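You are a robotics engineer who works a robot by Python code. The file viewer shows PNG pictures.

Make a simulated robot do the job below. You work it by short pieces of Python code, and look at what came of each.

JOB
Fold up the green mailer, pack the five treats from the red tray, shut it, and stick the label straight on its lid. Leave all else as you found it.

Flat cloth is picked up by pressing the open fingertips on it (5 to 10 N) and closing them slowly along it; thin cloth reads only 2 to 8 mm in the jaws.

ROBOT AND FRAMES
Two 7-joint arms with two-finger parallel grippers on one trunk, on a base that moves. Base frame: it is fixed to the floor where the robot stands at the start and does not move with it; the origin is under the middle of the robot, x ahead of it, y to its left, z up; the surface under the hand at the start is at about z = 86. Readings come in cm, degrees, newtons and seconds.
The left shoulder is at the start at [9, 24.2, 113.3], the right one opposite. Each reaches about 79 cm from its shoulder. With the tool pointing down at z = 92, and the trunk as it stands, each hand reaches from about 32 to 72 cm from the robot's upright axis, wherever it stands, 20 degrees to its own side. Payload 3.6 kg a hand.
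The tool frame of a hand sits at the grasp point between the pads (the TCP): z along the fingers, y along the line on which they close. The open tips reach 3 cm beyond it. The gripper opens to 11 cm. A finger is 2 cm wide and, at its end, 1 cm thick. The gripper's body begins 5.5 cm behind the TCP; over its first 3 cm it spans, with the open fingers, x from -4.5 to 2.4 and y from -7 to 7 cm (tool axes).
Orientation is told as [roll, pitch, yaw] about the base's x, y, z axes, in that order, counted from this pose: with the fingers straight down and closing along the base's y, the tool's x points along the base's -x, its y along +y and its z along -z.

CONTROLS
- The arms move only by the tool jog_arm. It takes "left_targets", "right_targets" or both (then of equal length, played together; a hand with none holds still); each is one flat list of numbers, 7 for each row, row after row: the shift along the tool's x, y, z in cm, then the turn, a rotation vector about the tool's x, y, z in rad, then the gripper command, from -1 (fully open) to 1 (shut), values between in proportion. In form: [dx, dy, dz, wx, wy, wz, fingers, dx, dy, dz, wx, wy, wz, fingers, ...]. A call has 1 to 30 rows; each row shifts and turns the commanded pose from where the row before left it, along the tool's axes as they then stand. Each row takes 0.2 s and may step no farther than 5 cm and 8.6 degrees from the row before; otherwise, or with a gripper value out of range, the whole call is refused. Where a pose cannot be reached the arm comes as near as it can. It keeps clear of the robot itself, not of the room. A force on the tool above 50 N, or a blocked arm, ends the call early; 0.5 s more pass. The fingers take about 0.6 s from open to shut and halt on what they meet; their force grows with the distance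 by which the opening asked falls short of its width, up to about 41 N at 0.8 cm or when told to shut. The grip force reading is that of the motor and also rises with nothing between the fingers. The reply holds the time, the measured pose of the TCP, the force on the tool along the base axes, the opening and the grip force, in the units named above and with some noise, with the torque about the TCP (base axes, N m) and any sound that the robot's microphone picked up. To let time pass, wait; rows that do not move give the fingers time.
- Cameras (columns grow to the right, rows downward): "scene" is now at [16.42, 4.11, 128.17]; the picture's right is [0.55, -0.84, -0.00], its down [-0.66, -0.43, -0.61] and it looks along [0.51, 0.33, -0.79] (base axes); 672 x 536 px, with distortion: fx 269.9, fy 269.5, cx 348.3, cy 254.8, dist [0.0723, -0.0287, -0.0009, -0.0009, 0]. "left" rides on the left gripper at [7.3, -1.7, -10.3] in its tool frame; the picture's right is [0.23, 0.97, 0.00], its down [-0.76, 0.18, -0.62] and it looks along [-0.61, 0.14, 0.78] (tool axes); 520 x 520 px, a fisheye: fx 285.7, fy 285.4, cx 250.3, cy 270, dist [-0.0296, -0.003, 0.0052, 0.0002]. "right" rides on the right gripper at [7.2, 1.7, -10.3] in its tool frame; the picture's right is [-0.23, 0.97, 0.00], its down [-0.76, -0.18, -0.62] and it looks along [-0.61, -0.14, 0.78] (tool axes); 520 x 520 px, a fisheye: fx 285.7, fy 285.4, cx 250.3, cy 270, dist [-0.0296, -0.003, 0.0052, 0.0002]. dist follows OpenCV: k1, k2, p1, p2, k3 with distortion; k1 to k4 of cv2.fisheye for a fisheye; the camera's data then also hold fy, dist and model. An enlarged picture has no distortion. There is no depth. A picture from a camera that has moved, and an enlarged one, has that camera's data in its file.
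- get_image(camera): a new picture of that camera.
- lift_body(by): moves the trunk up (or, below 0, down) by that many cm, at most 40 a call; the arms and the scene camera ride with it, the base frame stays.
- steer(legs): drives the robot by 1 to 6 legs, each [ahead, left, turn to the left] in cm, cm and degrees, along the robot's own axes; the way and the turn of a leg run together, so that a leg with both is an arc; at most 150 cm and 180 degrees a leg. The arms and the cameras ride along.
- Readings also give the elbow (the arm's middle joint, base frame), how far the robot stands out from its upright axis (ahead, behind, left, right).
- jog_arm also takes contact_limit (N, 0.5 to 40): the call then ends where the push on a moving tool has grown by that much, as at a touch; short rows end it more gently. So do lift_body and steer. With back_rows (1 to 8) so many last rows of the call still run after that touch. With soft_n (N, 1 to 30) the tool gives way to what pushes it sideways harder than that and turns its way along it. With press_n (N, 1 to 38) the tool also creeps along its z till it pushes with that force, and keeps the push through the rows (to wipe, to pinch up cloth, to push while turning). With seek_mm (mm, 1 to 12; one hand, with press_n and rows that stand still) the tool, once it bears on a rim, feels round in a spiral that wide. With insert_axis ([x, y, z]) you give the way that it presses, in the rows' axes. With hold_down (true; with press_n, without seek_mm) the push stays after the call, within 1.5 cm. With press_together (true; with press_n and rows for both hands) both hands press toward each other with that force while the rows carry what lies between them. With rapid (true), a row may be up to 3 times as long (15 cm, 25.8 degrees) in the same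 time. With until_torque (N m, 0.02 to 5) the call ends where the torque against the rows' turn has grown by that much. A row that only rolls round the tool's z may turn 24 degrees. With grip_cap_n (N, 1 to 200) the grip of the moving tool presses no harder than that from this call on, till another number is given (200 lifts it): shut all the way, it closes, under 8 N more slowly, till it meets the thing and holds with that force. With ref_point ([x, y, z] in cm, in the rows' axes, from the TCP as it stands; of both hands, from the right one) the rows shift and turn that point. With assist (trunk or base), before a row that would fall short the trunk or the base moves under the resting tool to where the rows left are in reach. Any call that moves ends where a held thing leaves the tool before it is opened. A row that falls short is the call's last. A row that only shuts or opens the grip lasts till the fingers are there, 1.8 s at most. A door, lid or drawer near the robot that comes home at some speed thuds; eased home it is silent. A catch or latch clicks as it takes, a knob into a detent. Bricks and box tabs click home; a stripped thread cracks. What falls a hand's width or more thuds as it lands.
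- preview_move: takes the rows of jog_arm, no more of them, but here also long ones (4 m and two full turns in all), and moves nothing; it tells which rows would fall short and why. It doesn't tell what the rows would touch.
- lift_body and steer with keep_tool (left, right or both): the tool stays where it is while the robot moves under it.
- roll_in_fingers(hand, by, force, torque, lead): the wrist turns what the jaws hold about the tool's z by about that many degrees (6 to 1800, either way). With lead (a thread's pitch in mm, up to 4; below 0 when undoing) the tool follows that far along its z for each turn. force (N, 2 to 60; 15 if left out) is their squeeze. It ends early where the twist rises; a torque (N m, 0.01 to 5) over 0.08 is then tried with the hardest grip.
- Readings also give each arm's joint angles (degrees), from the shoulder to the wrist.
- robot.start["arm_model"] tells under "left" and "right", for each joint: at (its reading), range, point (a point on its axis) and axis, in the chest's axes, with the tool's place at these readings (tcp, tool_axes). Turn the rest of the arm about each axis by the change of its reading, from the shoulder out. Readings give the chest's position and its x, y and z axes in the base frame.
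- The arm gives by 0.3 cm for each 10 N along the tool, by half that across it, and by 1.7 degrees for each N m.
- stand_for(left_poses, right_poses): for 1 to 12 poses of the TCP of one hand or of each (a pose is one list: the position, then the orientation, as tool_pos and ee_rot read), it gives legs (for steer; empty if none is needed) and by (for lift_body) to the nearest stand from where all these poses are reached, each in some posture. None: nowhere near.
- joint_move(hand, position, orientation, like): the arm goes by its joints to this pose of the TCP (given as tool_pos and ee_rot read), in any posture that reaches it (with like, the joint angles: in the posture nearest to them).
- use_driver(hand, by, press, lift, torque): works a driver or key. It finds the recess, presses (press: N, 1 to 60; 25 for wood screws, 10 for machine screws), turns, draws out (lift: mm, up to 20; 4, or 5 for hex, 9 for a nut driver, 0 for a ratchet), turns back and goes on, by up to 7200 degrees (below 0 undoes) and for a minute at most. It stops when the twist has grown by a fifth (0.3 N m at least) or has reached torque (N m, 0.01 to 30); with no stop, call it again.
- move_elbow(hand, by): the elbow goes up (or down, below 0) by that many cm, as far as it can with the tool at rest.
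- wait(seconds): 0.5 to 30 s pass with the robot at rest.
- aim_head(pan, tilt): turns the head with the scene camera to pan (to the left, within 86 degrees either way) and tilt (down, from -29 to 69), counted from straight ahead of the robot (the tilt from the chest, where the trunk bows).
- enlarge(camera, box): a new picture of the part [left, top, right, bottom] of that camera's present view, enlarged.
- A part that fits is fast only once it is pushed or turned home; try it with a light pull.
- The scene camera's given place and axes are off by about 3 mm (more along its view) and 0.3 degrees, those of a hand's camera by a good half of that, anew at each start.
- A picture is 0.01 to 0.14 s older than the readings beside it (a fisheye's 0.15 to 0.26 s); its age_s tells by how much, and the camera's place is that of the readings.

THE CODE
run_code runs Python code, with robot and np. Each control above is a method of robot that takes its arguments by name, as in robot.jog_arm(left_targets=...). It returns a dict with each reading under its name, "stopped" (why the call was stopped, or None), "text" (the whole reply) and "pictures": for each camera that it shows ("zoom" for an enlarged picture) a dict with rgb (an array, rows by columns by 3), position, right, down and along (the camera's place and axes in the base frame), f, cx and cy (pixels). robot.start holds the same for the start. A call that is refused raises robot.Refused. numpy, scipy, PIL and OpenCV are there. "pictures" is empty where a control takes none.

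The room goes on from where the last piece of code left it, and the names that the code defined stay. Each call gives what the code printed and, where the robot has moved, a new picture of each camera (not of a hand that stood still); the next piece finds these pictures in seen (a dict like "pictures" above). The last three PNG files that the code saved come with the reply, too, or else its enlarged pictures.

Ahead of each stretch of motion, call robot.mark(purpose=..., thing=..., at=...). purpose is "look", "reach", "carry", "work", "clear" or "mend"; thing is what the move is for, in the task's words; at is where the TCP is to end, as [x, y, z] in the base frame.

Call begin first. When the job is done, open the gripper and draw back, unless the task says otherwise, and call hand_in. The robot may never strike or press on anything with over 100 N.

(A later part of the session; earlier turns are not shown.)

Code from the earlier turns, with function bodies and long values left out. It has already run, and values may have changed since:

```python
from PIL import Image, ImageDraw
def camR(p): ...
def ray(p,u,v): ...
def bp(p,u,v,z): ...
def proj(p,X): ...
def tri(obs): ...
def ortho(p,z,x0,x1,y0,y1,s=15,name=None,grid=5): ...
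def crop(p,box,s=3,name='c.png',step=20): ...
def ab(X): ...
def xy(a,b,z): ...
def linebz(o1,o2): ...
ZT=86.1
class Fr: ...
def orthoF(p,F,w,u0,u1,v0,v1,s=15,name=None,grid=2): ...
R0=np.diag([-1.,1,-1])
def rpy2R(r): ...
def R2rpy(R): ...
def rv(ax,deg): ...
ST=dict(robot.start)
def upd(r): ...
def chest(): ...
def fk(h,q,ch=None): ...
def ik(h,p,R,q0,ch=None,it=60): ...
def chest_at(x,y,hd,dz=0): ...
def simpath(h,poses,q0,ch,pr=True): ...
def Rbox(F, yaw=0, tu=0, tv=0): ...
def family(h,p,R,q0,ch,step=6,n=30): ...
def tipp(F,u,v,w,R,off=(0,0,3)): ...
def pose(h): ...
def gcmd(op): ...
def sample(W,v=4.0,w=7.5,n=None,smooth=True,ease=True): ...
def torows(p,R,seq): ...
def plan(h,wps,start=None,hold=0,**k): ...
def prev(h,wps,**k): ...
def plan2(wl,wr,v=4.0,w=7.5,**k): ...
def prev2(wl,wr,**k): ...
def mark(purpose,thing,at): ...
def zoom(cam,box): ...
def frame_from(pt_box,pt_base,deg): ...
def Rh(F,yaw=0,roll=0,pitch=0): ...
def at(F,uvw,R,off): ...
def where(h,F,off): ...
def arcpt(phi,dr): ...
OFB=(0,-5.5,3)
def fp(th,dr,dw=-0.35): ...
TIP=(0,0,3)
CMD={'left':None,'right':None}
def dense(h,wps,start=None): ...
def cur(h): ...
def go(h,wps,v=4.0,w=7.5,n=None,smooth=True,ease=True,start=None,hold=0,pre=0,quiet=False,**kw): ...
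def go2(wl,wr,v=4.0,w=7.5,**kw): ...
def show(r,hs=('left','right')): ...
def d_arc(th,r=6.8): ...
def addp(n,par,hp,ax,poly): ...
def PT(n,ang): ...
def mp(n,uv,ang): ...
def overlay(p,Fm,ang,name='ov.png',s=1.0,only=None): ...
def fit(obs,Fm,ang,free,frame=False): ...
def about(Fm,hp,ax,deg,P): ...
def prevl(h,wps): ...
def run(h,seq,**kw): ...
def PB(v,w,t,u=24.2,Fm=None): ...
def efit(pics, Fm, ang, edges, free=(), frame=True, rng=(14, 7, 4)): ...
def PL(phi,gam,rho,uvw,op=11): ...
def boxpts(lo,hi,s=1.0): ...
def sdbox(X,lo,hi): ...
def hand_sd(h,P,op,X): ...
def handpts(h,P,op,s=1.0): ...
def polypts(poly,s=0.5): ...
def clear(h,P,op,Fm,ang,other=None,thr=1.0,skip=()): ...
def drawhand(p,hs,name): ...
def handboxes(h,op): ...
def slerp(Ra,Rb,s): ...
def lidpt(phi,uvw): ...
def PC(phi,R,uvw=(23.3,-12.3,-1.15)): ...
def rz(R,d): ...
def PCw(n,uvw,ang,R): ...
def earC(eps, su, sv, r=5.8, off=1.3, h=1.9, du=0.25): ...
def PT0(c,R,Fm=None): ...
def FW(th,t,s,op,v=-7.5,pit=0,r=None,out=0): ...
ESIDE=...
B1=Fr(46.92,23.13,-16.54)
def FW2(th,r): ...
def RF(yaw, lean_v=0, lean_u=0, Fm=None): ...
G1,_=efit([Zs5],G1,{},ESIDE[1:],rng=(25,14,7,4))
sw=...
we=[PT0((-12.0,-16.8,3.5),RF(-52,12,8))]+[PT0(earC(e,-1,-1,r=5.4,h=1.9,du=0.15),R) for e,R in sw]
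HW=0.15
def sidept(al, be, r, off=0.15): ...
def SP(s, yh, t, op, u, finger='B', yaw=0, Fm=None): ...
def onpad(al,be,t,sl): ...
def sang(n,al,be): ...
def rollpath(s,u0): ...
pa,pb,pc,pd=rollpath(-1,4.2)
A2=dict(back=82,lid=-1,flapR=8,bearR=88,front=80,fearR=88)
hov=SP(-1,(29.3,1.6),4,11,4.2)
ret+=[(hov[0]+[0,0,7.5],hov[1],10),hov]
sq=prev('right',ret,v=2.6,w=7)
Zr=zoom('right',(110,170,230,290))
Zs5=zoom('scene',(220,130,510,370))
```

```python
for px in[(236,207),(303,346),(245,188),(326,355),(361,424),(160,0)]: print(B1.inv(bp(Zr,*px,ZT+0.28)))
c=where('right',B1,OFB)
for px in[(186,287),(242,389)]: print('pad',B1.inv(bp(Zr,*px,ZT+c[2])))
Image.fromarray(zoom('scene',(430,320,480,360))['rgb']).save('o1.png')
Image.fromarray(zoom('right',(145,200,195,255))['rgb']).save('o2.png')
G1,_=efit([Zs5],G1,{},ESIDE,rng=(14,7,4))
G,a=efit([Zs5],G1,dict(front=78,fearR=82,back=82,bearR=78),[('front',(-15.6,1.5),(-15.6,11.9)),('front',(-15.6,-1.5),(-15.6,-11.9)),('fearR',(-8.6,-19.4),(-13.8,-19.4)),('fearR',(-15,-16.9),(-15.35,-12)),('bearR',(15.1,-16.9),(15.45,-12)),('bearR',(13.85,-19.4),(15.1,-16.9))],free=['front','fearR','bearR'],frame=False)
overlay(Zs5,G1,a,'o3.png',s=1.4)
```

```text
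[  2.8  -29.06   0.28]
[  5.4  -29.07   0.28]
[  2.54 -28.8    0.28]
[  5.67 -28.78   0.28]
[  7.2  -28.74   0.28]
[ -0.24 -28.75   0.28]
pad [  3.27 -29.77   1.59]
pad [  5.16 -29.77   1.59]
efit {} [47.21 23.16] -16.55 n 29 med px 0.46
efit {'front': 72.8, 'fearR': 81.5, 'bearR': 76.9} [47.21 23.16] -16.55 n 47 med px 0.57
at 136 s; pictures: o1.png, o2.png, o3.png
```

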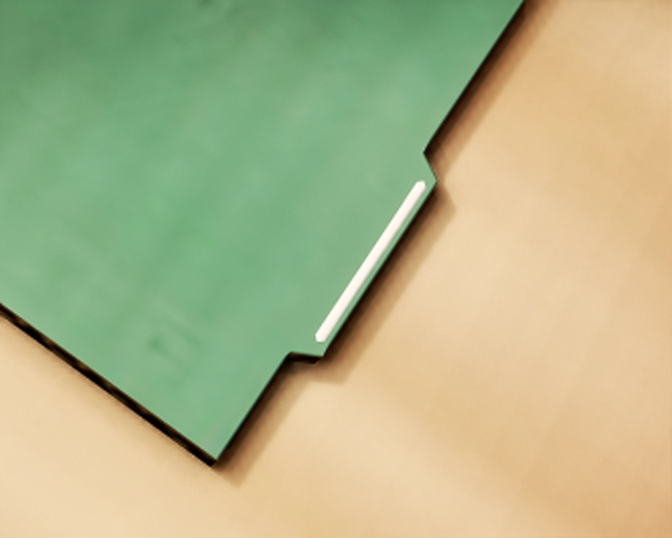

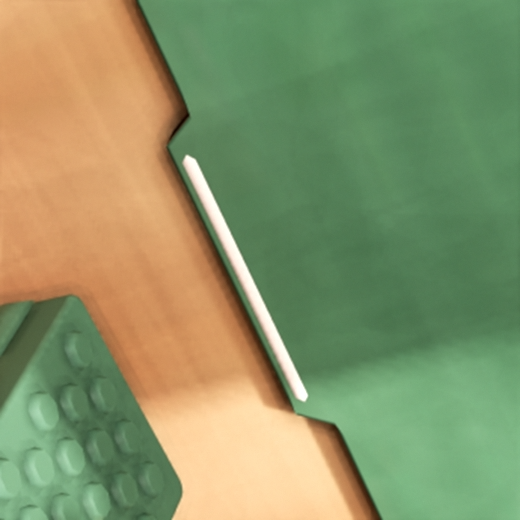

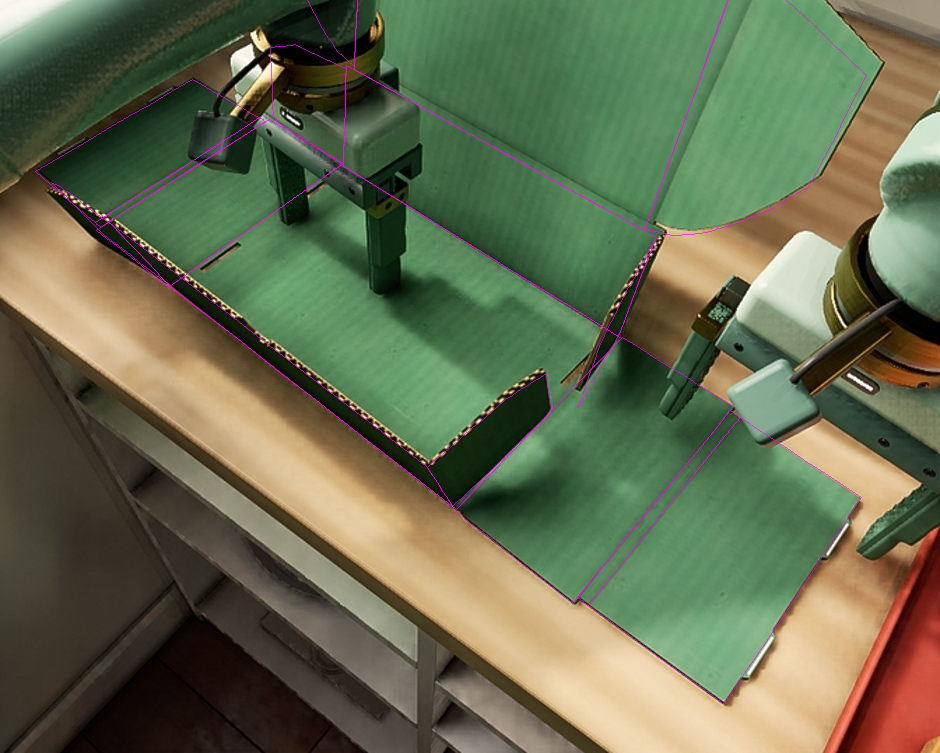

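```python
CMD['right']=None; upd(robot.wait(seconds=0.5)); c=where('right',B1,OFB); print(c)
ye=-(c[1]+0.70)
w=SP(-1,(ye+0.45,0.35),4,11,4.3)
mark('reach','right side wall of the green mailer',w[0])
r=go('right',[w],v=0.7,ease=False)
p,R=cur('right')
r=go('right',[(p-[0,0,0.7],R)],n=4,ease=False,contact_limit=2.5)
c=where('right',B1,OFB); print(c,ye)
Zr=zoom('right',(120,200,190,280))
```

```text
[  4.35 -29.44   1.6 ]
t 137.1 stopped: None
  right [44.34, -0.86, 89.82] [4.0, 0.3, -16.5] F [0.5, -0.4, -0.8] T [-0.01, 0.01, 0.01] op 11.0 gf 0.1 
     q [113.6, 43.7, -113.2, 125.7, -116.4, 82.2, -86.0] elb [ 51. -19. 117.]
  * left_still pressing with 22
   rows 2 miss [ 0.1   0.15 -0.01] 0.3 deg
t 138.4 stopped: stopped in row 4 (right hand): the force on the tool changed by as much as was asked; the commanded pose now lies on the row's line, as far along as the tool got
  right [44.26, -0.75, 89.41] [4.0, 0.3, -16.5] F [-0.2, -0.7, 0.1] T [0.01, -0.06, 0.02] op 11.0 gf 0.0 
     q [113.1, 43.4, -113.3, 125.4, -116.9, 81.9, -85.6] elb [ 52. -19. 117.]
  * left_still pressing with 22
   rows 4 miss [0.02 0.26 0.28] 0.3 deg
[  4.23 -28.93  -0.07] 28.736953180354394
at 138 s; pictures: scene, right, 216_zoom.png
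```

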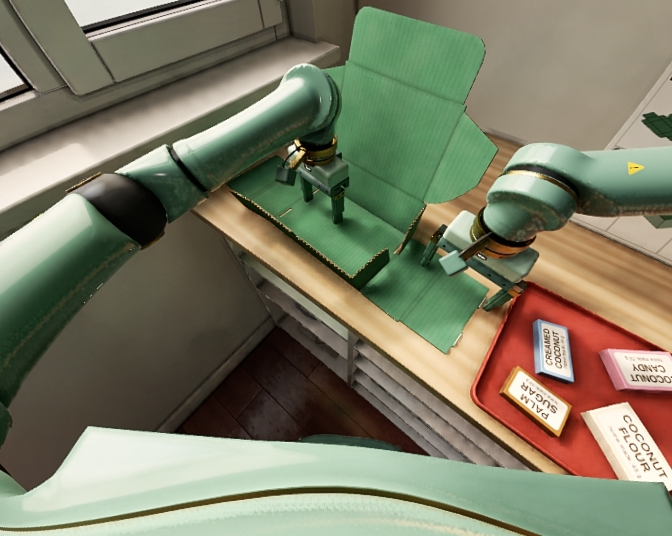

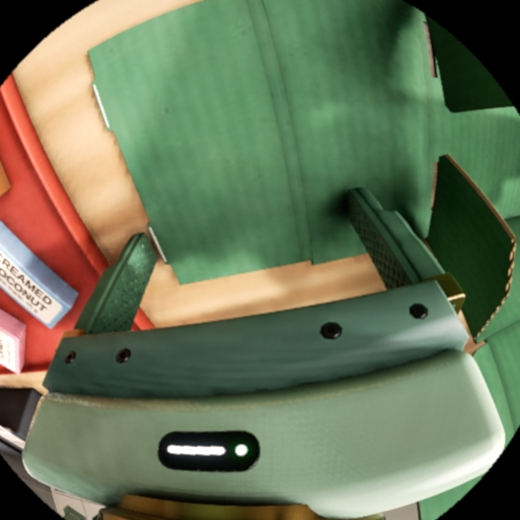

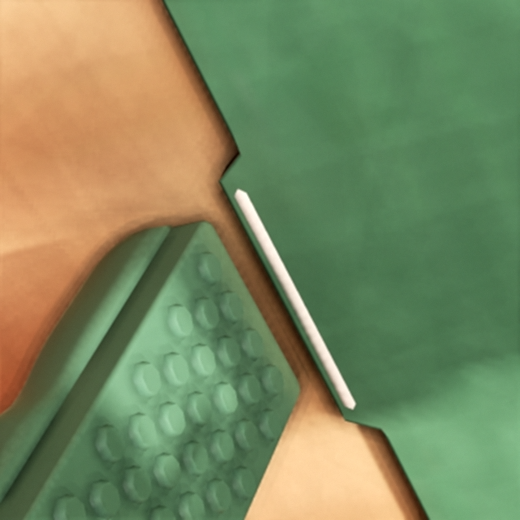

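```python
y0=-c[1]-0.35; w0=c[2]
seq=[SP(-1,(y0+0.15,w0-0.04),4,11,c[0]),SP(-1,(y0,w0-0.04),4,11,c[0])]+[SP(-1,(y0,w0-0.04),4,11,c[0])]*4
for w_,t in [(0.1,4),(0.3,4),(0.55,4),(0.85,5),(1.2,6),(1.55,7),(1.9,8),(2.2,9),(2.4,10)]: seq.append(SP(-1,(y0-w_**2/26,w0+w_),t,11,c[0]))
seq+=[seq[-1]]*2
mark('work','right side wall of the green mailer',seq[-1][0])
r=run('right',seq,press_n=6.5,insert_axis=list(seq[0][1].T@B1.R[:,1]))
print(where('right',B1,OFB),np.array(r['right_mean force'])@B1.R)
Zr=zoom('right',(120,200,190,280))
Image.fromarray(zoom('scene',(455,265,515,325))['rgb']).save('o1.png'); Image.fromarray(Zr['rgb']).save('o2.png')
```

```text
t 142.2 stopped: None
  right [44.44, -0.29, 92.47] [9.8, -0.2, -16.8] F [-0.2, 0.0, -0.5] T [-0.02, -0.02, -0.01] op 11.0 gf 0.2 
     q [115.1, 47.1, -110.0, 128.8, -116.6, 80.4, -84.6] elb [ 51. -21. 118.]
  * left_mean force [1.13, -0.85, 21.84]
  * left_still pressing with 22
  * right_mean force [-0.04, -0.3, -0.26]
   miss [0.14 0.27 0.13]
[  4.28 -28.07   2.48] [ 0.05 -0.3  -0.26]
at 142 s; pictures: scene, right, o1.png, o2.png
```

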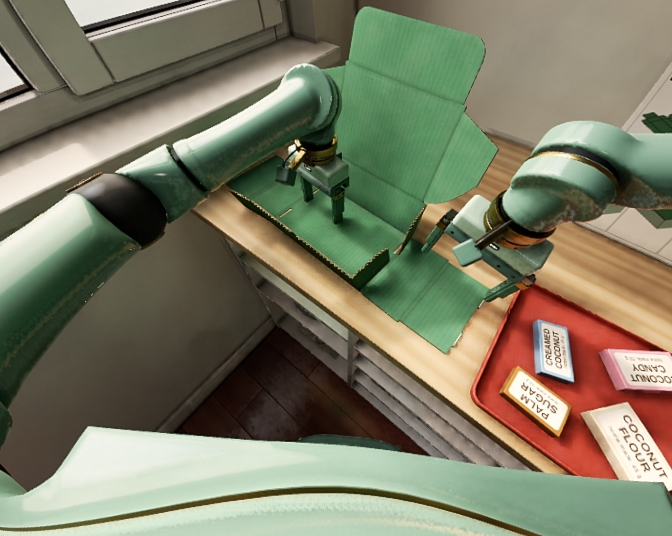

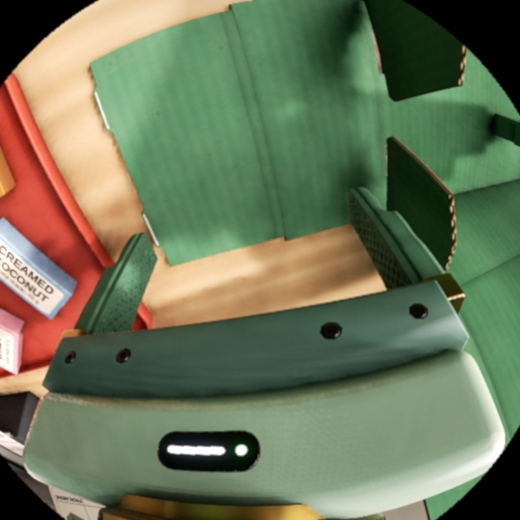

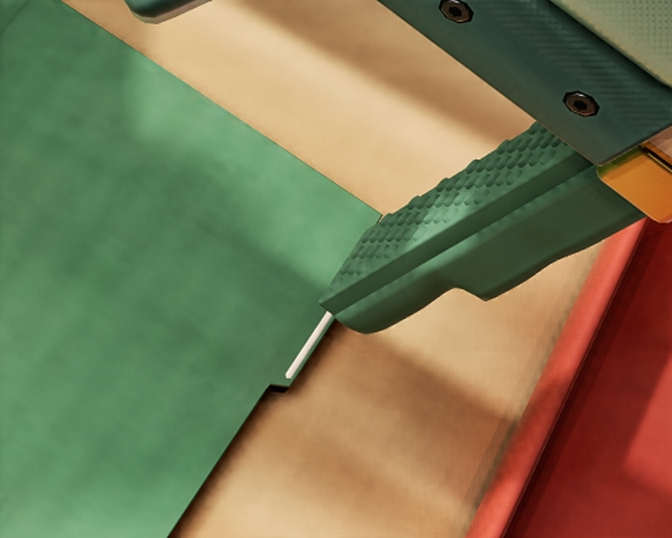

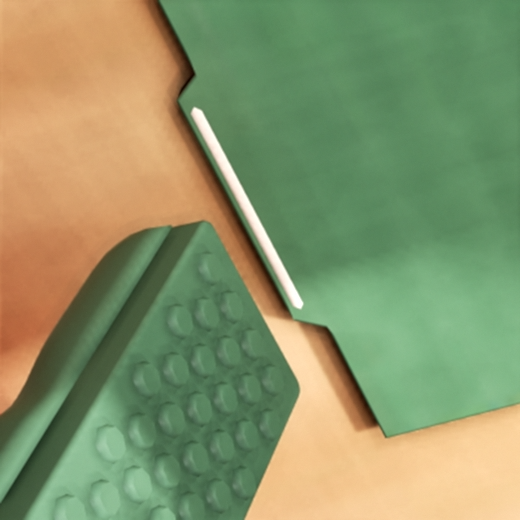

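```python
Zs6=zoom('scene',(220,130,510,370))
G2,a=efit([Zs6],G1,{},ESIDE,free=['outR','innR'],frame=False); G2,a=efit([Zs5],G1,{},ESIDE,free=['outR','innR'],frame=False)
d=np.clip(128+2*(Zs5['rgb'].astype(int)-Zs6['rgb']),0,255).astype(np.uint8); Image.fromarray(d).save('o1.png')
Image.fromarray(zoom('scene',(430,320,480,360))['rgb']).save('o2.png')
```

```text
efit {'outR': -0.2, 'innR': 0.1} [47.21 23.16] -16.55 n 31 med px 0.48
efit {'outR': 0.1, 'innR': -0.4} [47.21 23.16] -16.55 n 29 med px 0.10
at 142 s; pictures: o1.png, o2.png
```

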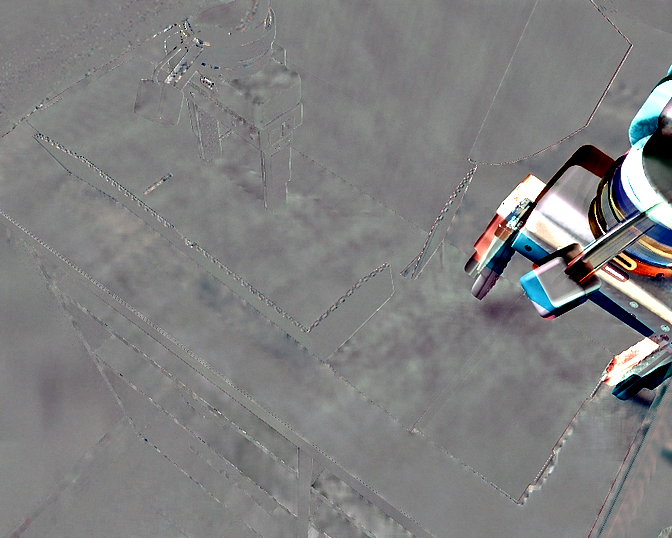

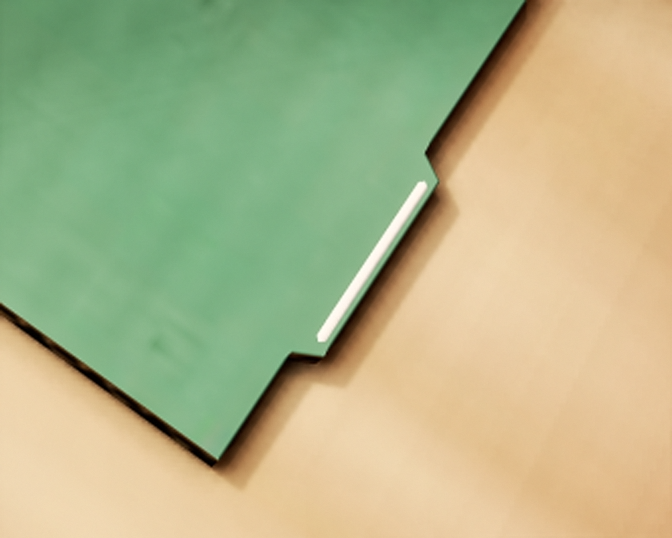

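```python
pa,pb,pc,pd=rollpath(-1,1.2)
st=SP(-1,(28.4,0),4,11,1.2)
prevl('right',[st,SP(-1,(28.3,1.5),20,11,1.2)]+[w for _,_,w in pa+pb])
pa2=[SP(-1,onpad(8,0,30,0.2),30,11,1.2),SP(-1,onpad(20,3,33,1.3),33,10.5,1.2),SP(-1,onpad(36,4,38,2.1),38,9,1.2)]
prevl('right',[st]+pa2+[w for _,_,w in pa[3:]+pb])
```

```text
right hand would fall short: row 3, 4, 5, 6 (row 3: joint 4 at its end (1 is at the shoulder); short by 0.9 cm and 8.0 degrees; another posture of the arm reaches the last pose; with assist the robot looks for a place from which the rows are in reach)
right hand would fall short: row 3, 5 (row 3: joint 4 at its end (1 is at the shoulder); short by 2.1 cm and 3.0 degrees; another posture of the arm reaches the last pose; with assist the robot looks for a place from which the rows are in reach)
at 142 s; pictures: scene
```

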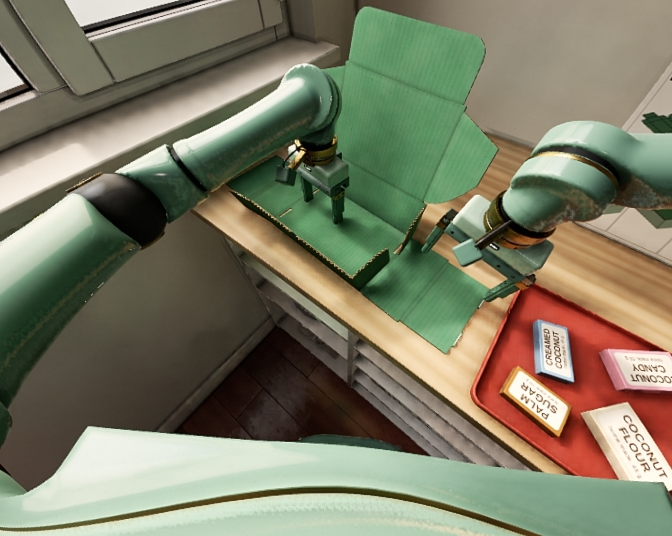

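```python
for hd in(12,8,4):
    q=ST['left_joint angles']
    for x in np.linspace(20,hd,5)[1:]: q,e,pts=ik('left',*pose('left'),q,chest_at(0,-0.2,x))
    print(hd,np.round(q),ab(pts[3]))
    q=ST['right_joint angles']
    for x in np.linspace(20,hd,5)[1:]: q,e,pts=ik('right',*pose('right'),q,chest_at(0,-0.2,x))
    qs=simpath('right',[st[:2]]+[w[:2] for _,_,w in pa+pb+pc+pd],q,chest_at(0,-0.2,hd),pr=False); qs=np.array(qs); print('  right min',qs.min(0).round(),'max',qs.max(0).round())
```

```text
12 [  78.   30.  -63.   88.  115. -130.   65.] [ 16.35  48.71 103.02]
  right min [ 100.    6. -110.   93. -142.   50.  -92.] max [ 114.   54.  -90.  140. -103.   85.  -57.]
8 [  76.   37.  -62.   93.  116. -129.   67.] [ 16.78  49.87 103.15]
  right min [  99.    0. -109.   88. -139.   49.  -96.] max [ 113.   49.  -89.  136. -102.   85.  -61.]
4 [  74.   44.  -61.   98.  117. -128.   69.] [ 17.17  50.88 103.42]
  right min [  98.   -5. -108.   83. -136.   49. -100.] max [ 113.   43.  -88.  132. -101.   86.  -65.]
at 142 s; pictures: none, as the robot has not moved
```

```python
mark('mend','right side wall of the green mailer',pose('right')[0])
r=upd(robot.steer(legs=[[0,0,-10]],keep_tool='both')); show(r); print(r['robot x, y, heading'])
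CMD['left']=None; CMD['right']=None
r=upd(robot.wait(seconds=0.5)); show(r)
Zs5=zoom('scene',(170,130,480,380))
G1,_=efit([Zs5],G1,{},ESIDE,rng=(20,14,7,4))
```

```text
t 144.3 stopped: None
  left [50.43, 28.64, 89.28] [0.0, 0.7, -19.5] F [-0.3, -0.4, 22.3] T [-0.43, -0.03, 0.19] op 8.01 gf 0.1 
     q [77.8, 33.7, -64.3, 90.4, 116.3, -128.0, 66.4] elb [ 17.  50. 103.]
  right [44.39, -0.15, 92.47] [9.8, -0.2, -16.7] F [-0.5, -0.1, -0.3] T [-0.03, -0.01, -0.03] op 11.0 gf 0.0 
     q [112.7, 32.2, -106.7, 118.4, -113.0, 79.5, -90.1] elb [ 48. -21. 118.]
  * left_still pressing with 22
[0.03, 0.23, 10.2]
t 144.8 stopped: None
  left [50.43, 28.64, 89.28] [0.0, 0.6, -19.5] F [0.6, -1.0, 21.4] T [-0.35, -0.05, 0.23] op 8.01 gf 0.0 
     q [77.8, 33.7, -64.3, 90.4, 116.2, -128.0, 66.3] elb [ 17.  50. 103.]
  right [44.39, -0.16, 92.47] [9.8, -0.2, -16.6] F [0.1, 0.1, 0.5] T [-0.01, -0.04, 0.01] op 11.0 gf 0.0 
     q [112.7, 32.2, -106.7, 118.5, -113.0, 79.4, -90.1] elb [ 49. -21. 118.]
  * left_mean force [0.2, -0.69, 21.09]
  * left_still pressing with 22
  * right_mean force [-0.34, -0.13, -0.45]
efit {} [47.23 23.05] -16.53 n 31 med px 0.07
at 145 s; pictures: scene, 229_zoom.png
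```

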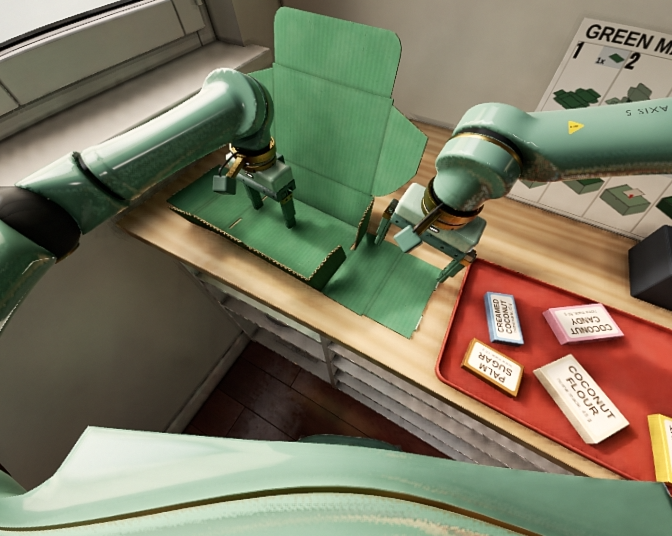

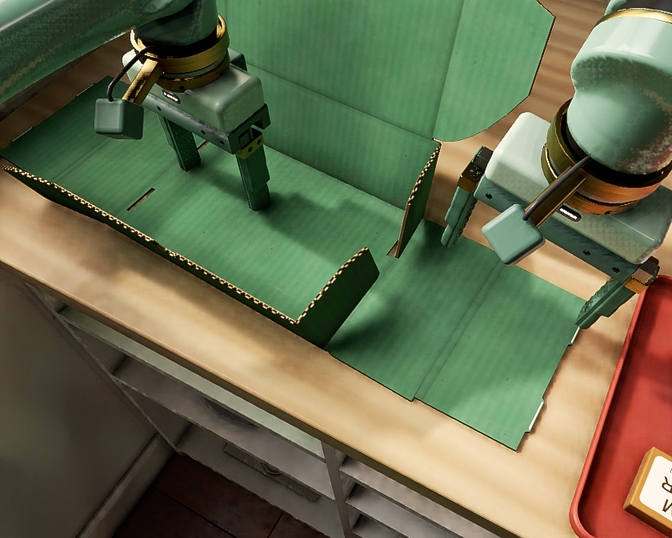

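```python
B1=Fr(46.94,23.02,-16.53)
T0=2.5
w=SP(-1,(28.95,0.45),T0,11,0.8)
mark('mend','right side wall of the green mailer',w[0])
r=go('right',[SP(-1,(28.9,1.7),6,11,1.8),w],v=1.2,w=4)
p,R=cur('right')
r=go('right',[(p-[0,0,0.8],R)],n=4,ease=False,contact_limit=2.5)
c=where('right',B1,OFB); print(c)
y0=28.3; w0=c[2]
seq=[SP(-1,((y0-c[1])/2,w0),T0,11,c[0]),SP(-1,(y0,w0),T0,11,c[0])]+[SP(-1,(y0,w0),T0,11,c[0])]*5
r=run('right',seq,press_n=7,insert_axis=list(seq[0][1].T@B1.R[:,1]))
print(where('right',B1,OFB),np.array(r['right_mean force'])@B1.R)
Zr=zoom('right',(120,200,190,280))
```

```text
t 146.3 stopped: None
  right [40.97, 0.12, 89.74] [2.4, -0.1, -16.8] F [-0.1, -0.1, 0.2] T [0.0, -0.04, -0.02] op 11.0 gf 0.0 
     q [111.6, 25.9, -109.6, 119.5, -114.6, 83.4, -84.8] elb [ 49. -18. 117.]
  * left_still pressing with 22
   rows 6 miss [-0.03 -0.06 -0.05] 0.3 deg
t 147.7 stopped: stopped in row 4 (right hand): the force on the tool changed by as much as was asked; the commanded pose now lies on the row's line, as far along as the tool got
  right [41.11, 0.24, 89.24] [2.4, -0.2, -16.7] F [1.5, -0.3, 1.0] T [-0.07, 0.0, 0.05] op 10.99 gf 0.0 
     q [111.0, 25.8, -110.1, 119.3, -115.2, 83.0, -84.6] elb [ 49. -18. 117.]
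  * left_still pressing with 22
   rows 4 miss [0.11 0.06 0.25] 0.3 deg
[  0.89 -28.87  -0.09]
t 149.2 stopped: None
  right [41.08, 1.01, 89.26] [2.0, 0.1, -16.2] F [-2.0, -6.7, 0.6] T [-0.25, 0.0, 0.01] op 11.0 gf 0.1 
     q [110.7, 24.1, -109.7, 117.5, -114.3, 83.3, -85.4] elb [ 49. -17. 117.]
  * left_mean force [0.76, 0.55, 21.04]
  * left_still pressing with 22
  * right_mean force [-0.89, -6.67, 0.06]
   miss [-0.19  0.23  0.01]
[  0.67 -28.16  -0.03] [ 1.04 -6.65  0.06]
at 149 s; pictures: scene, right, 234_zoom.png
```

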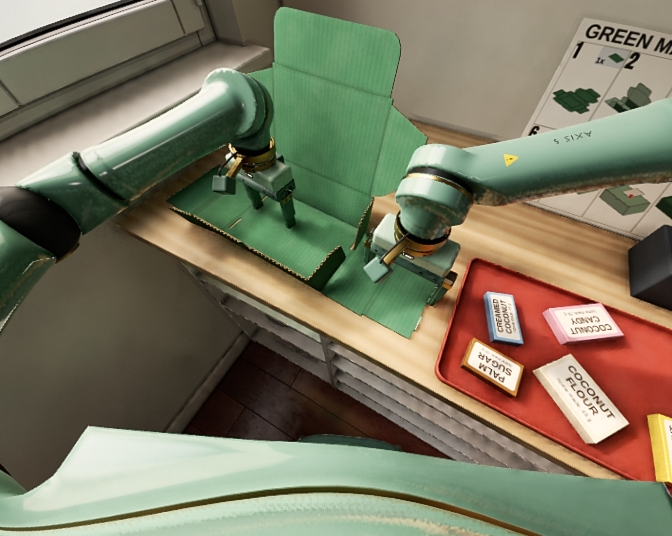

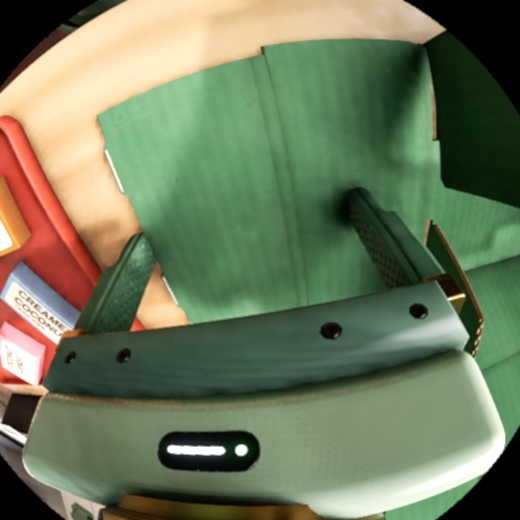

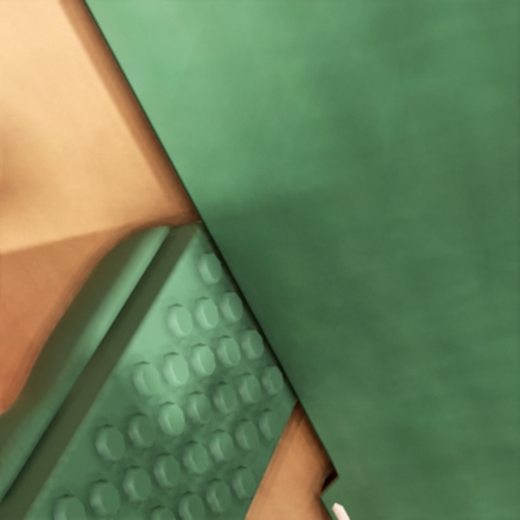

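```python
c=where('right',B1,OFB); p0,R=pose('right'); y0=-c[1]; w0=c[2]
seq=[(p0+B1.R@np.array([0,w_**2/26,w_]),R) for w_ in(0.08,0.25,0.5,0.8,1.05,1.2,1.2,1.2)]
mark('work','right side wall of the green mailer',seq[-1][0])
r=run('right',seq,press_n=7,insert_axis=list(R.T@B1.R[:,1]))
print(where('right',B1,OFB),np.array(r['right_mean force'])@B1.R)
Zr=zoom('right',(120,200,190,280))
Image.fromarray(zoom('scene',(385,265,465,345))['rgb']).save('o1.png'); Image.fromarray(Zr['rgb']).save('o2.png')
```

```text
t 151.0 stopped: None
  right [41.15, 0.88, 90.48] [2.1, 0.2, -16.5] F [-3.2, -4.7, 0.5] T [-0.16, 0.12, -0.09] op 11.0 gf 0.2 
     q [112.0, 24.4, -108.7, 117.7, -112.8, 84.2, -86.2] elb [ 49. -17. 118.]
  * left_mean force [1.29, 0.62, 23.27]
  * left_still pressing with 22
  * right_mean force [-3.18, -5.21, 0.28]
   miss [ 0.05 -0.18  0.02]
[  0.74 -28.26   1.18] [-1.57 -5.9   0.28]
at 151 s; pictures: scene, right, o1.png, o2.png
```

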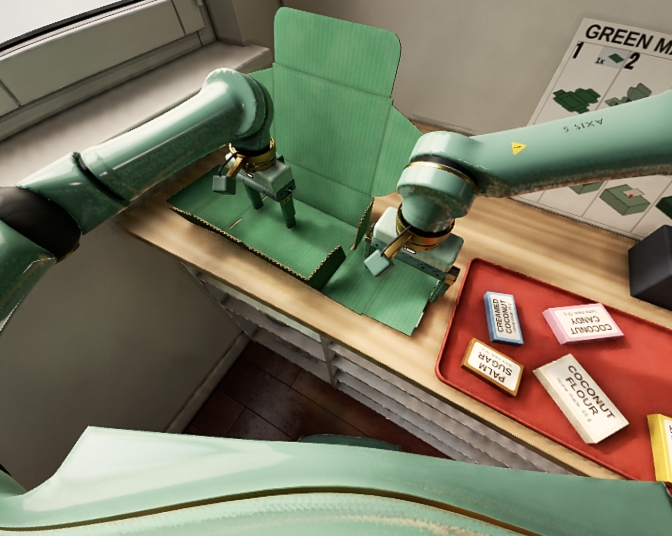

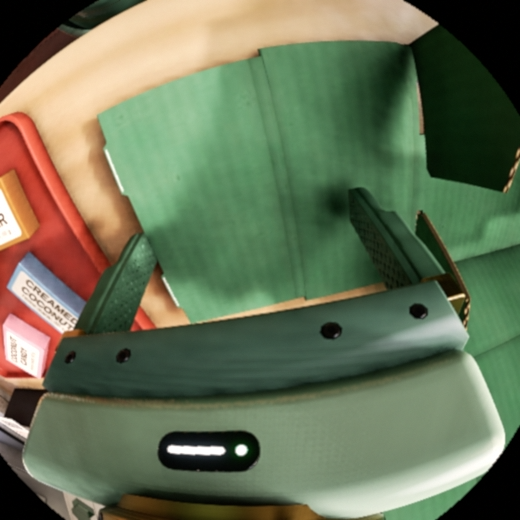

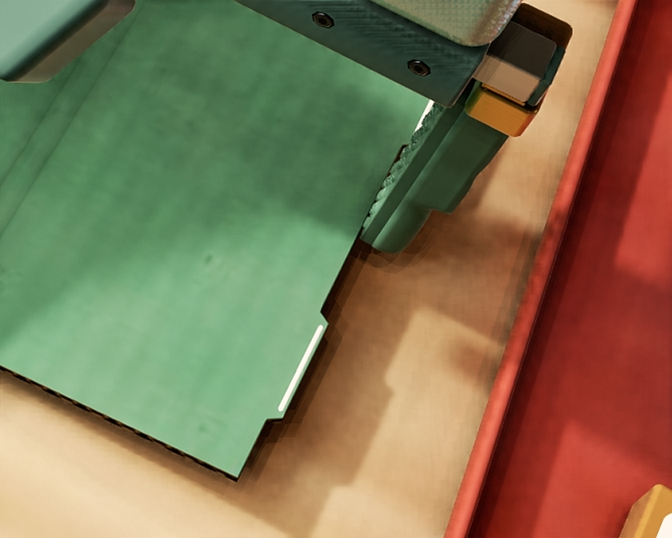

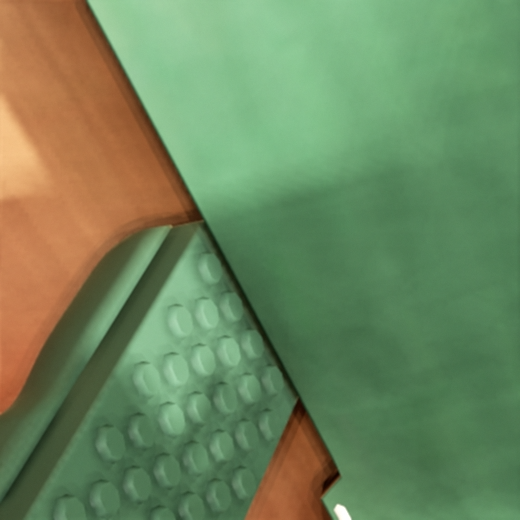

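```python
c=where('right',B1,OFB); p0,R=pose('right')
r0=np.hypot(-c[1]-12.15,c[2]-0.1); a0=np.arctan2(c[2]-0.1,-c[1]-12.15)
def darc(al): a=np.radians(al); return B1.R@np.array([0,-r0*(np.cos(a)-np.cos(a0)),r0*(np.sin(a)-np.sin(a0))])
seq=[(p0+darc(al),R) for al in(4.6,5.6,7,9,11,13,15,17,19,21,23,25,27,28.7,29.7,30,30)]
ax=B1.R@np.array([0,np.cos(np.radians(16)),-np.sin(np.radians(16))])
mark('work','right side wall of the green mailer',seq[-1][0])
r=run('right',seq,press_n=6,insert_axis=list(R.T@ax))
print(where('right',B1,OFB),np.array(r['right_force'])@B1.R)
Zr=zoom('right',(120,200,190,280))
Image.fromarray(zoom('scene',(320,200,480,350))['rgb']).save('o1.png'); Image.fromarray(Zr['rgb']).save('o2.png')
```

```text
t 154.7 stopped: None
  right [42.09, 4.22, 97.16] [2.7, 0.1, -16.2] F [-0.9, 0.3, 0.5] T [0.0, 0.05, -0.02] op 11.0 gf 0.1 
     q [118.5, 20.2, -102.9, 111.5, -104.9, 90.2, -91.9] elb [ 48. -15. 121.]
  * left_still pressing with 22
   miss [ 0.33  1.3  -0.31]
[  0.72 -24.76   7.8 ] [-0.95  0.03  0.5 ]
at 155 s; pictures: scene, right, o1.png, o2.png
```

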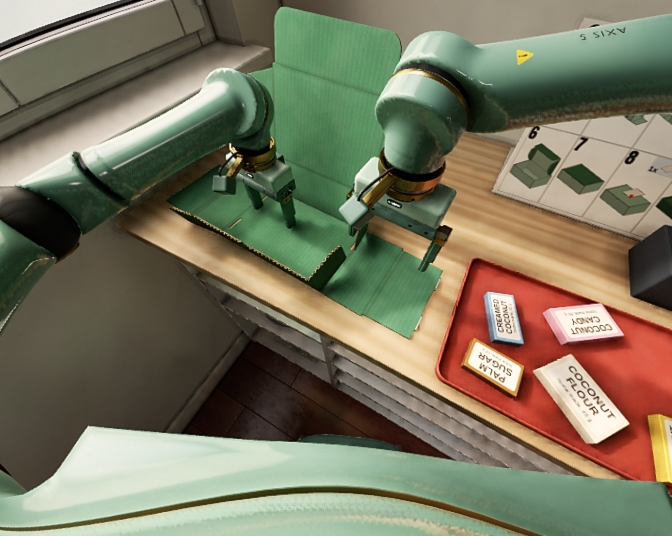

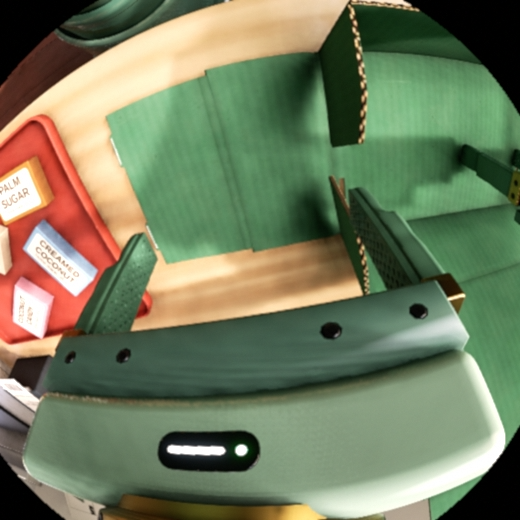

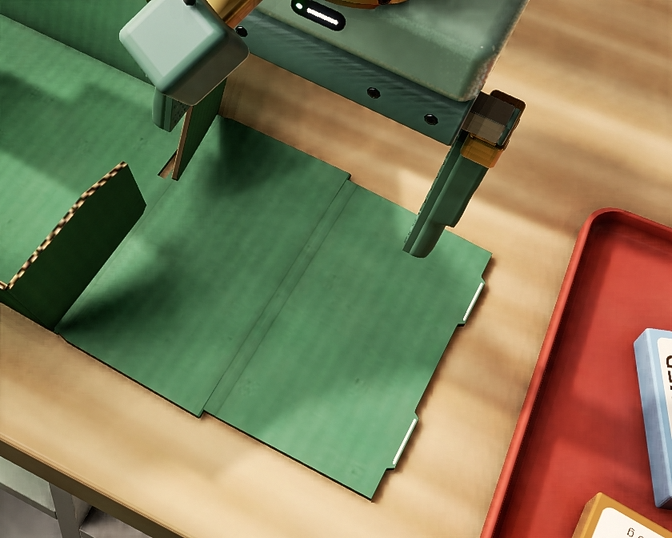

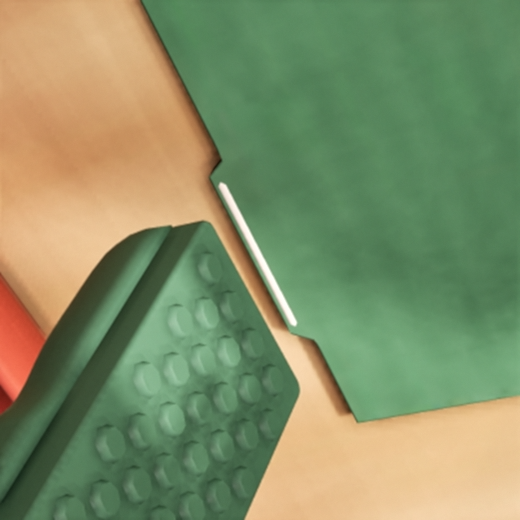

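```python
Zs6=zoom('scene',(170,130,480,380))
d=np.clip(128+2*(Zs5['rgb'].astype(int)-Zs6['rgb']),0,255).astype(np.uint8); Image.fromarray(d).save('o1.png')
Ga,a=efit([Zs5],G1,{},ESIDE,free=['outR','innR'],frame=False); Ga,a=efit([Zs6],G1,{},ESIDE,free=['outR','innR'],frame=False)
Image.fromarray(zoom('scene',(385,300,435,345))['rgb']).save('o2.png')
```

```text
efit {'outR': 0.0, 'innR': -0.4} [47.23 23.05] -16.53 n 31 med px 0.04
efit {'outR': 0.1, 'innR': -1.0} [47.23 23.05] -16.53 n 30 med px 0.06
at 155 s; pictures: o1.png, o2.png
```

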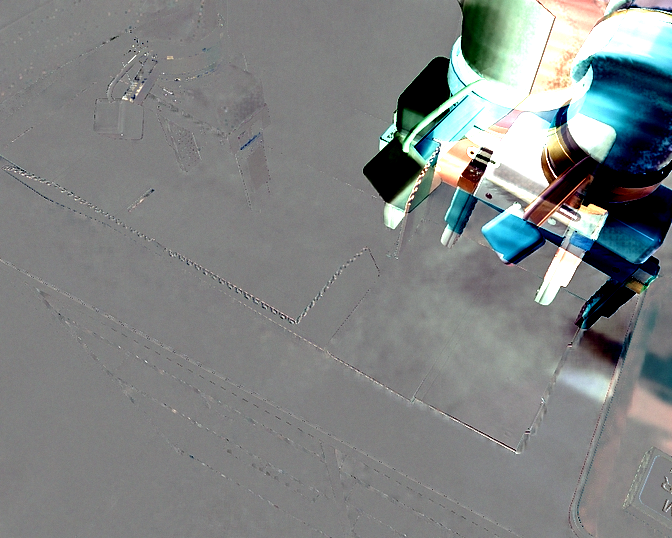

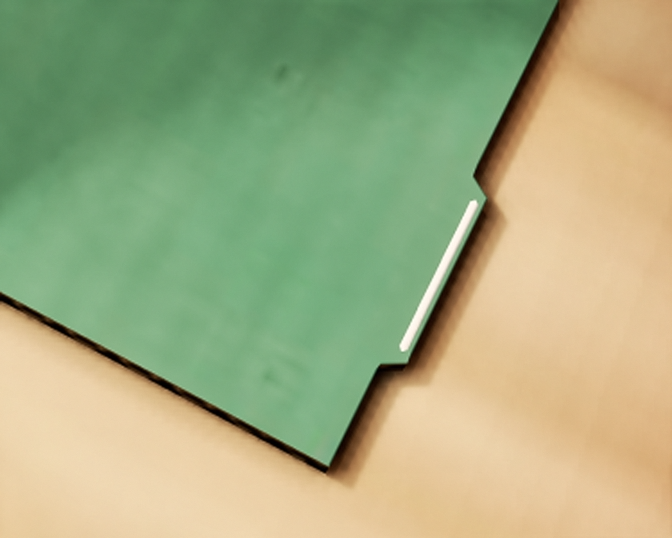

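```python
A2=dict(back=82,lid=-1,flapR=8,bearR=77,front=73,fearR=81)
VP=2.5
Rp=Rh(B1,-90); Pp=(at(B1,(-8.0,VP,3.4),Rp,TIP),Rp)
p,R=pose('left')
wl=[(p+[0,0,4.0],R,8),(at(B1,(-2,5.5,9.8),Rh(B1,-20),TIP),Rh(B1,-20),7.5),(at(B1,(-7.5,3,10.6),Rh(B1,-75),TIP),Rh(B1,-75),7.5),(at(B1,(-8.2,VP,8.5),Rp,TIP),Rp,7.5),(Pp[0],Rp,7.5)]
wr=[SP(-1,(28.5,8.5),18,11,0.3),SP(-1,(30.3,5.6),45,11,0)]
sl,sr=prev2(wl,wr,v=2.5,w=7.5)
for a_,b_ in zip(sl,sr): 
    x=clear('right',b_[:2],b_[2],B1,A2,other=('left',a_[:2],a_[2]),thr=1.0),clear('left',a_[:2],a_[2],B1,A2,thr=0.8)
    if x[0] or x[1]: print(x)
simpath('left',[w[:2] for w in wl],ST['left_joint angles'],chest())
for q,e,pts in family('left',*Pp,simpath('left',[w[:2] for w in wl],ST['left_joint angles'],chest(),pr=False)[-1],chest())[::5]: print('%.1f'%e,np.round(q),np.round(ab(pts[3])))
```

```text
18 rows: right hand would fall short: row 15, 16 (row 15: joint 4 at its end (1 is at the shoulder); short by 0.5 cm and 3.0 degrees; the last pose is in reach with the trunk moved by 5.0 cm; with assist the robot looks for a place from which the rows are in reach)
left err 0.0 max 0.0 [  84.   34.  -66.   91.  123. -132.   70.] elbow [ 17.  50. 106.] wrist [ 43.  39. 112.]
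left err 0.0 max 0.0 [  90.   40.  -66.  101.  137. -138.   64.] elbow [ 15.  52. 109.] wrist [ 39.  38. 118.]
left err 0.0 max 0.0 [  83.   44.  -57.  116.  149. -150.   28.] elbow [ 13.  53. 107.] wrist [ 33.  36. 119.]
left err 0.0 max 0.0 [  77.   43.  -53.  119.  148. -154.   17.] elbow [ 12.  53. 105.] wrist [ 33.  36. 117.]
left err 0.0 max 0.0 [  65.   40.  -48.  119.  138. -155.   14.] elbow [ 11.  51. 100.] wrist [ 33.  36. 112.]
0.0 [ 142.   31. -145.  119.  127.  -58.  -39.] [ 14.  48. 129.]
0.0 [ 130.   41. -129.  119.  122.  -75.  -29.] [ 12.  52. 124.]
0.0 [ 116.   47. -111.  119.  121.  -91.  -21.] [ 11.  54. 118.]
0.0 [ 100.   50.  -92.  119.  122. -106.  -14.] [ 11.  55. 113.]
0.0 [  85.   48.  -74.  119.  124. -122.   -7.] [ 11.  54. 108.]
0.0 [  72.   44.  -58.  119.  130. -140.    3.] [ 11.  53. 103.]
0.0 [  64.   40.  -47.  119.  141. -159.   17.] [11. 51. 99.]
at 155 s; pictures: scene
```

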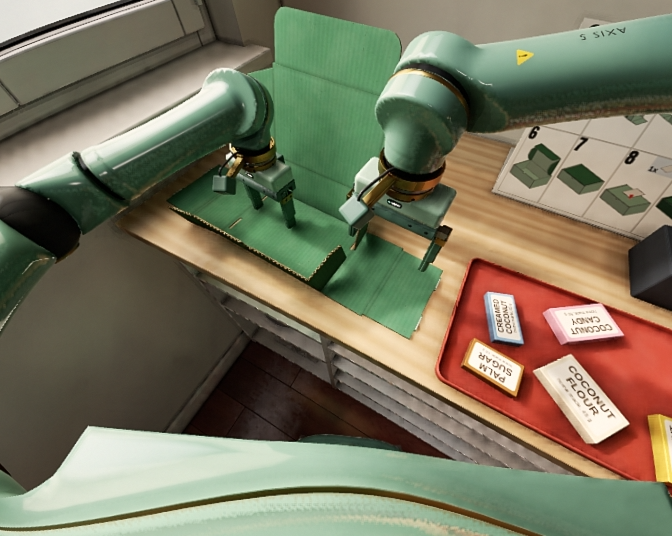

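```python
mark('reach','front wall of the green mailer',pose('left')[0]+[0,0,9])
r=upd(robot.lift_body(by=9,keep_tool='right')); show(r); print(r['chest position'],r['chest axes'])
CMD['left']=None; CMD['right']=None
r=upd(robot.wait(seconds=0.5)); show(r)
print(where('left',B1,TIP))
wl=[(at(B1,(-2.5,5.2,10.2),Rh(B1,-25),TIP),Rh(B1,-25),7.5),(at(B1,(-7.5,3,10.6),Rh(B1,-75),TIP),Rh(B1,-75),7.5),(at(B1,(-8.2,VP,9.0),Rp,TIP),Rp,7.5)]
sl,sr=prev2(wl,wr,v=2.5,w=7.5)
simpath('left',[w[:2] for w in wl]+[Pp],ST['left_joint angles'],chest());
```

```text
t 156.8 stopped: None
  left [50.22, 28.74, 97.31] [0.4, 1.0, -20.2] F [0.6, -0.1, 0.2] T [0.01, 0.02, 0.04] op 8.01 gf 0.0 
     q [84.1, 32.6, -81.7, 81.3, 115.3, -111.0, 53.7] elb [ 16.  48. 117.]
  right [42.25, 4.32, 97.06] [2.7, 0.2, -16.2] F [0.2, -0.4, -0.9] T [0.06, -0.03, 0.03] op 11.0 gf 0.0 
     q [104.3, 17.4, -110.4, 103.9, -110.8, 80.8, -91.8] elb [ 46. -14. 126.]
[4.06, 0.69, 122.63] [[0.9776, 0.1763, -0.1147], [-0.1775, 0.9841, 0.0], [0.1129, 0.0204, 0.9934]]
t 157.3 stopped: None
  left [50.25, 28.76, 97.35] [0.5, 1.0, -20.2] F [-1.3, 0.6, 0.4] T [-0.02, 0.01, 0.0] op 8.01 gf 0.0 
     q [84.1, 32.6, -81.6, 81.4, 115.3, -111.0, 53.7] elb [ 16.  48. 117.]
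  right [42.29, 4.33, 97.11] [2.7, 0.2, -16.2] F [-0.4, -1.4, -0.4] T [0.01, 0.0, -0.01] op 11.0 gf 0.0 
     q [104.3, 17.4, -110.4, 104.0, -110.8, 80.8, -91.8] elb [ 46. -14. 126.]
  * left_mean force [-0.03, -0.13, 0.19]
  * right_mean force [0.15, -0.2, 0.28]
[1.49 6.47 8.25]
14 rows: every row is in reach
left err 0.0 max 0.0 [  84.   40.  -79.   96.  118. -114.   40.] elbow [ 13.  51. 117.] wrist [ 39.  38. 118.]
left err 0.0 max 0.0 [  78.   45.  -73.  110.  120. -120.    1.] elbow [  9.  52. 116.] wrist [ 33.  36. 119.]
left err 0.0 max 0.0 [  74.   45.  -71.  112.  117. -121.  -13.] elbow [  9.  52. 114.] wrist [ 33.  36. 117.]
left err 0.0 max 0.0 [  65.   44.  -70.  108.  106. -115.  -19.] elbow [  8.  51. 111.] wrist [ 33.  36. 112.]
at 157 s; pictures: scene, left
```

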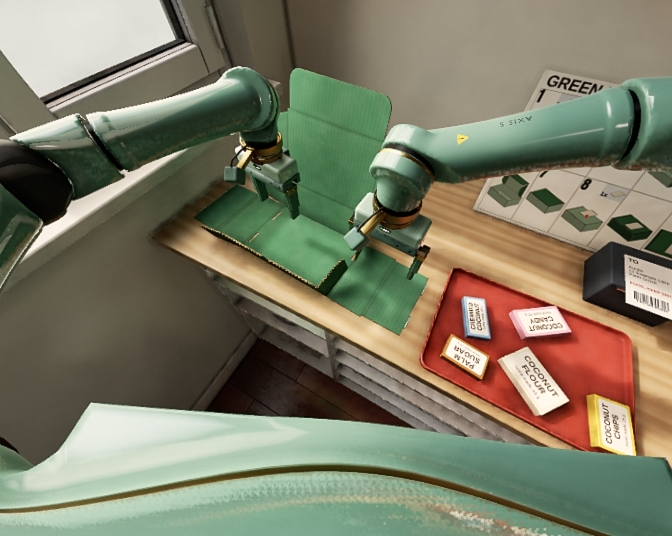

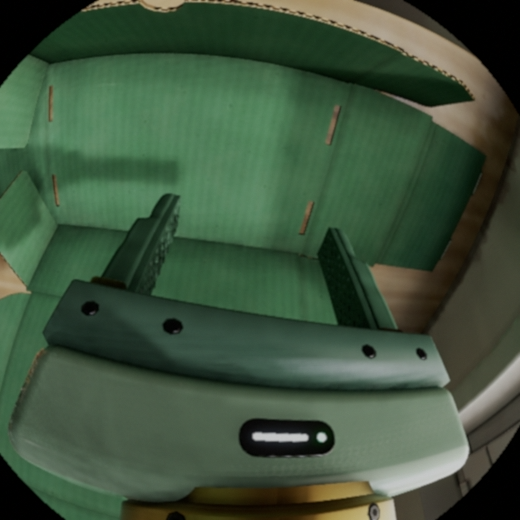

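```python
Zs5=zoom('scene',(180,150,460,370))
ESL=[('innL',(-7.6,20.6),(-7.3,28.2)),('innL',(7.6,20.6),(7.3,28.2)),('innL',(-2.2,28.2),(2.2,28.2))]
G1,_=efit([Zs5],G1,{},ESIDE+ESL,rng=(20,14,7,4))
Pl_=seen['left']
for px in[(334,125),(306,218),(52,103),(56,190)]: print(B1.inv(bp(Pl_,*px,ZT+0.2)))
wl=[(at(B1,(-2.5,5.2,10.2),Rh(B1,-25),TIP),Rh(B1,-25),7.5),(at(B1,(-7.7,3,10.8),Rh(B1,-78),TIP),Rh(B1,-78),7.5),(at(B1,(-8.3,VP,8.5),Rp,TIP),Rp,7.5),(at(B1,(-8.3,VP,3.6),Rp,TIP),Rp,7.5)]
mark('reach','front wall of the green mailer',wl[-1][0])
r=go2(wl,wr,v=2.2,w=7.5)
```

```text
efit {} [47.29 23.13] -16.79 n 54 med px 0.05
[-3.91 12.1   0.2 ]
[ 4.36 11.94  0.2 ]
[ -4.02 -10.88   0.2 ]
[  4.22 -11.03   0.2 ]
t 161.4 stopped: None
  left [39.76, 27.71, 92.68] [-0.1, -0.1, -106.0] F [-1.0, -0.5, -1.0] T [0.01, 0.01, -0.02] op 7.48 gf 0.0 
     q [65.6, 44.0, -70.5, 108.7, 107.0, -115.5, -17.6] elb [  8.  51. 111.]
  right [38.83, -4.36, 97.74] [44.7, 0.0, -16.4] F [0.1, -0.9, -0.3] T [-0.02, 0.02, -0.01] op 11.0 gf 0.1 
     q [86.7, 60.7, -105.7, 137.0, -141.7, 41.0, -72.8] elb [ 41. -37. 119.]
   miss left [ 0.07 -0.07 -0.02]
   miss right [ 0.01 -0.03  0.03]
at 161 s; pictures: scene, right, left, 252_zoom.png
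```

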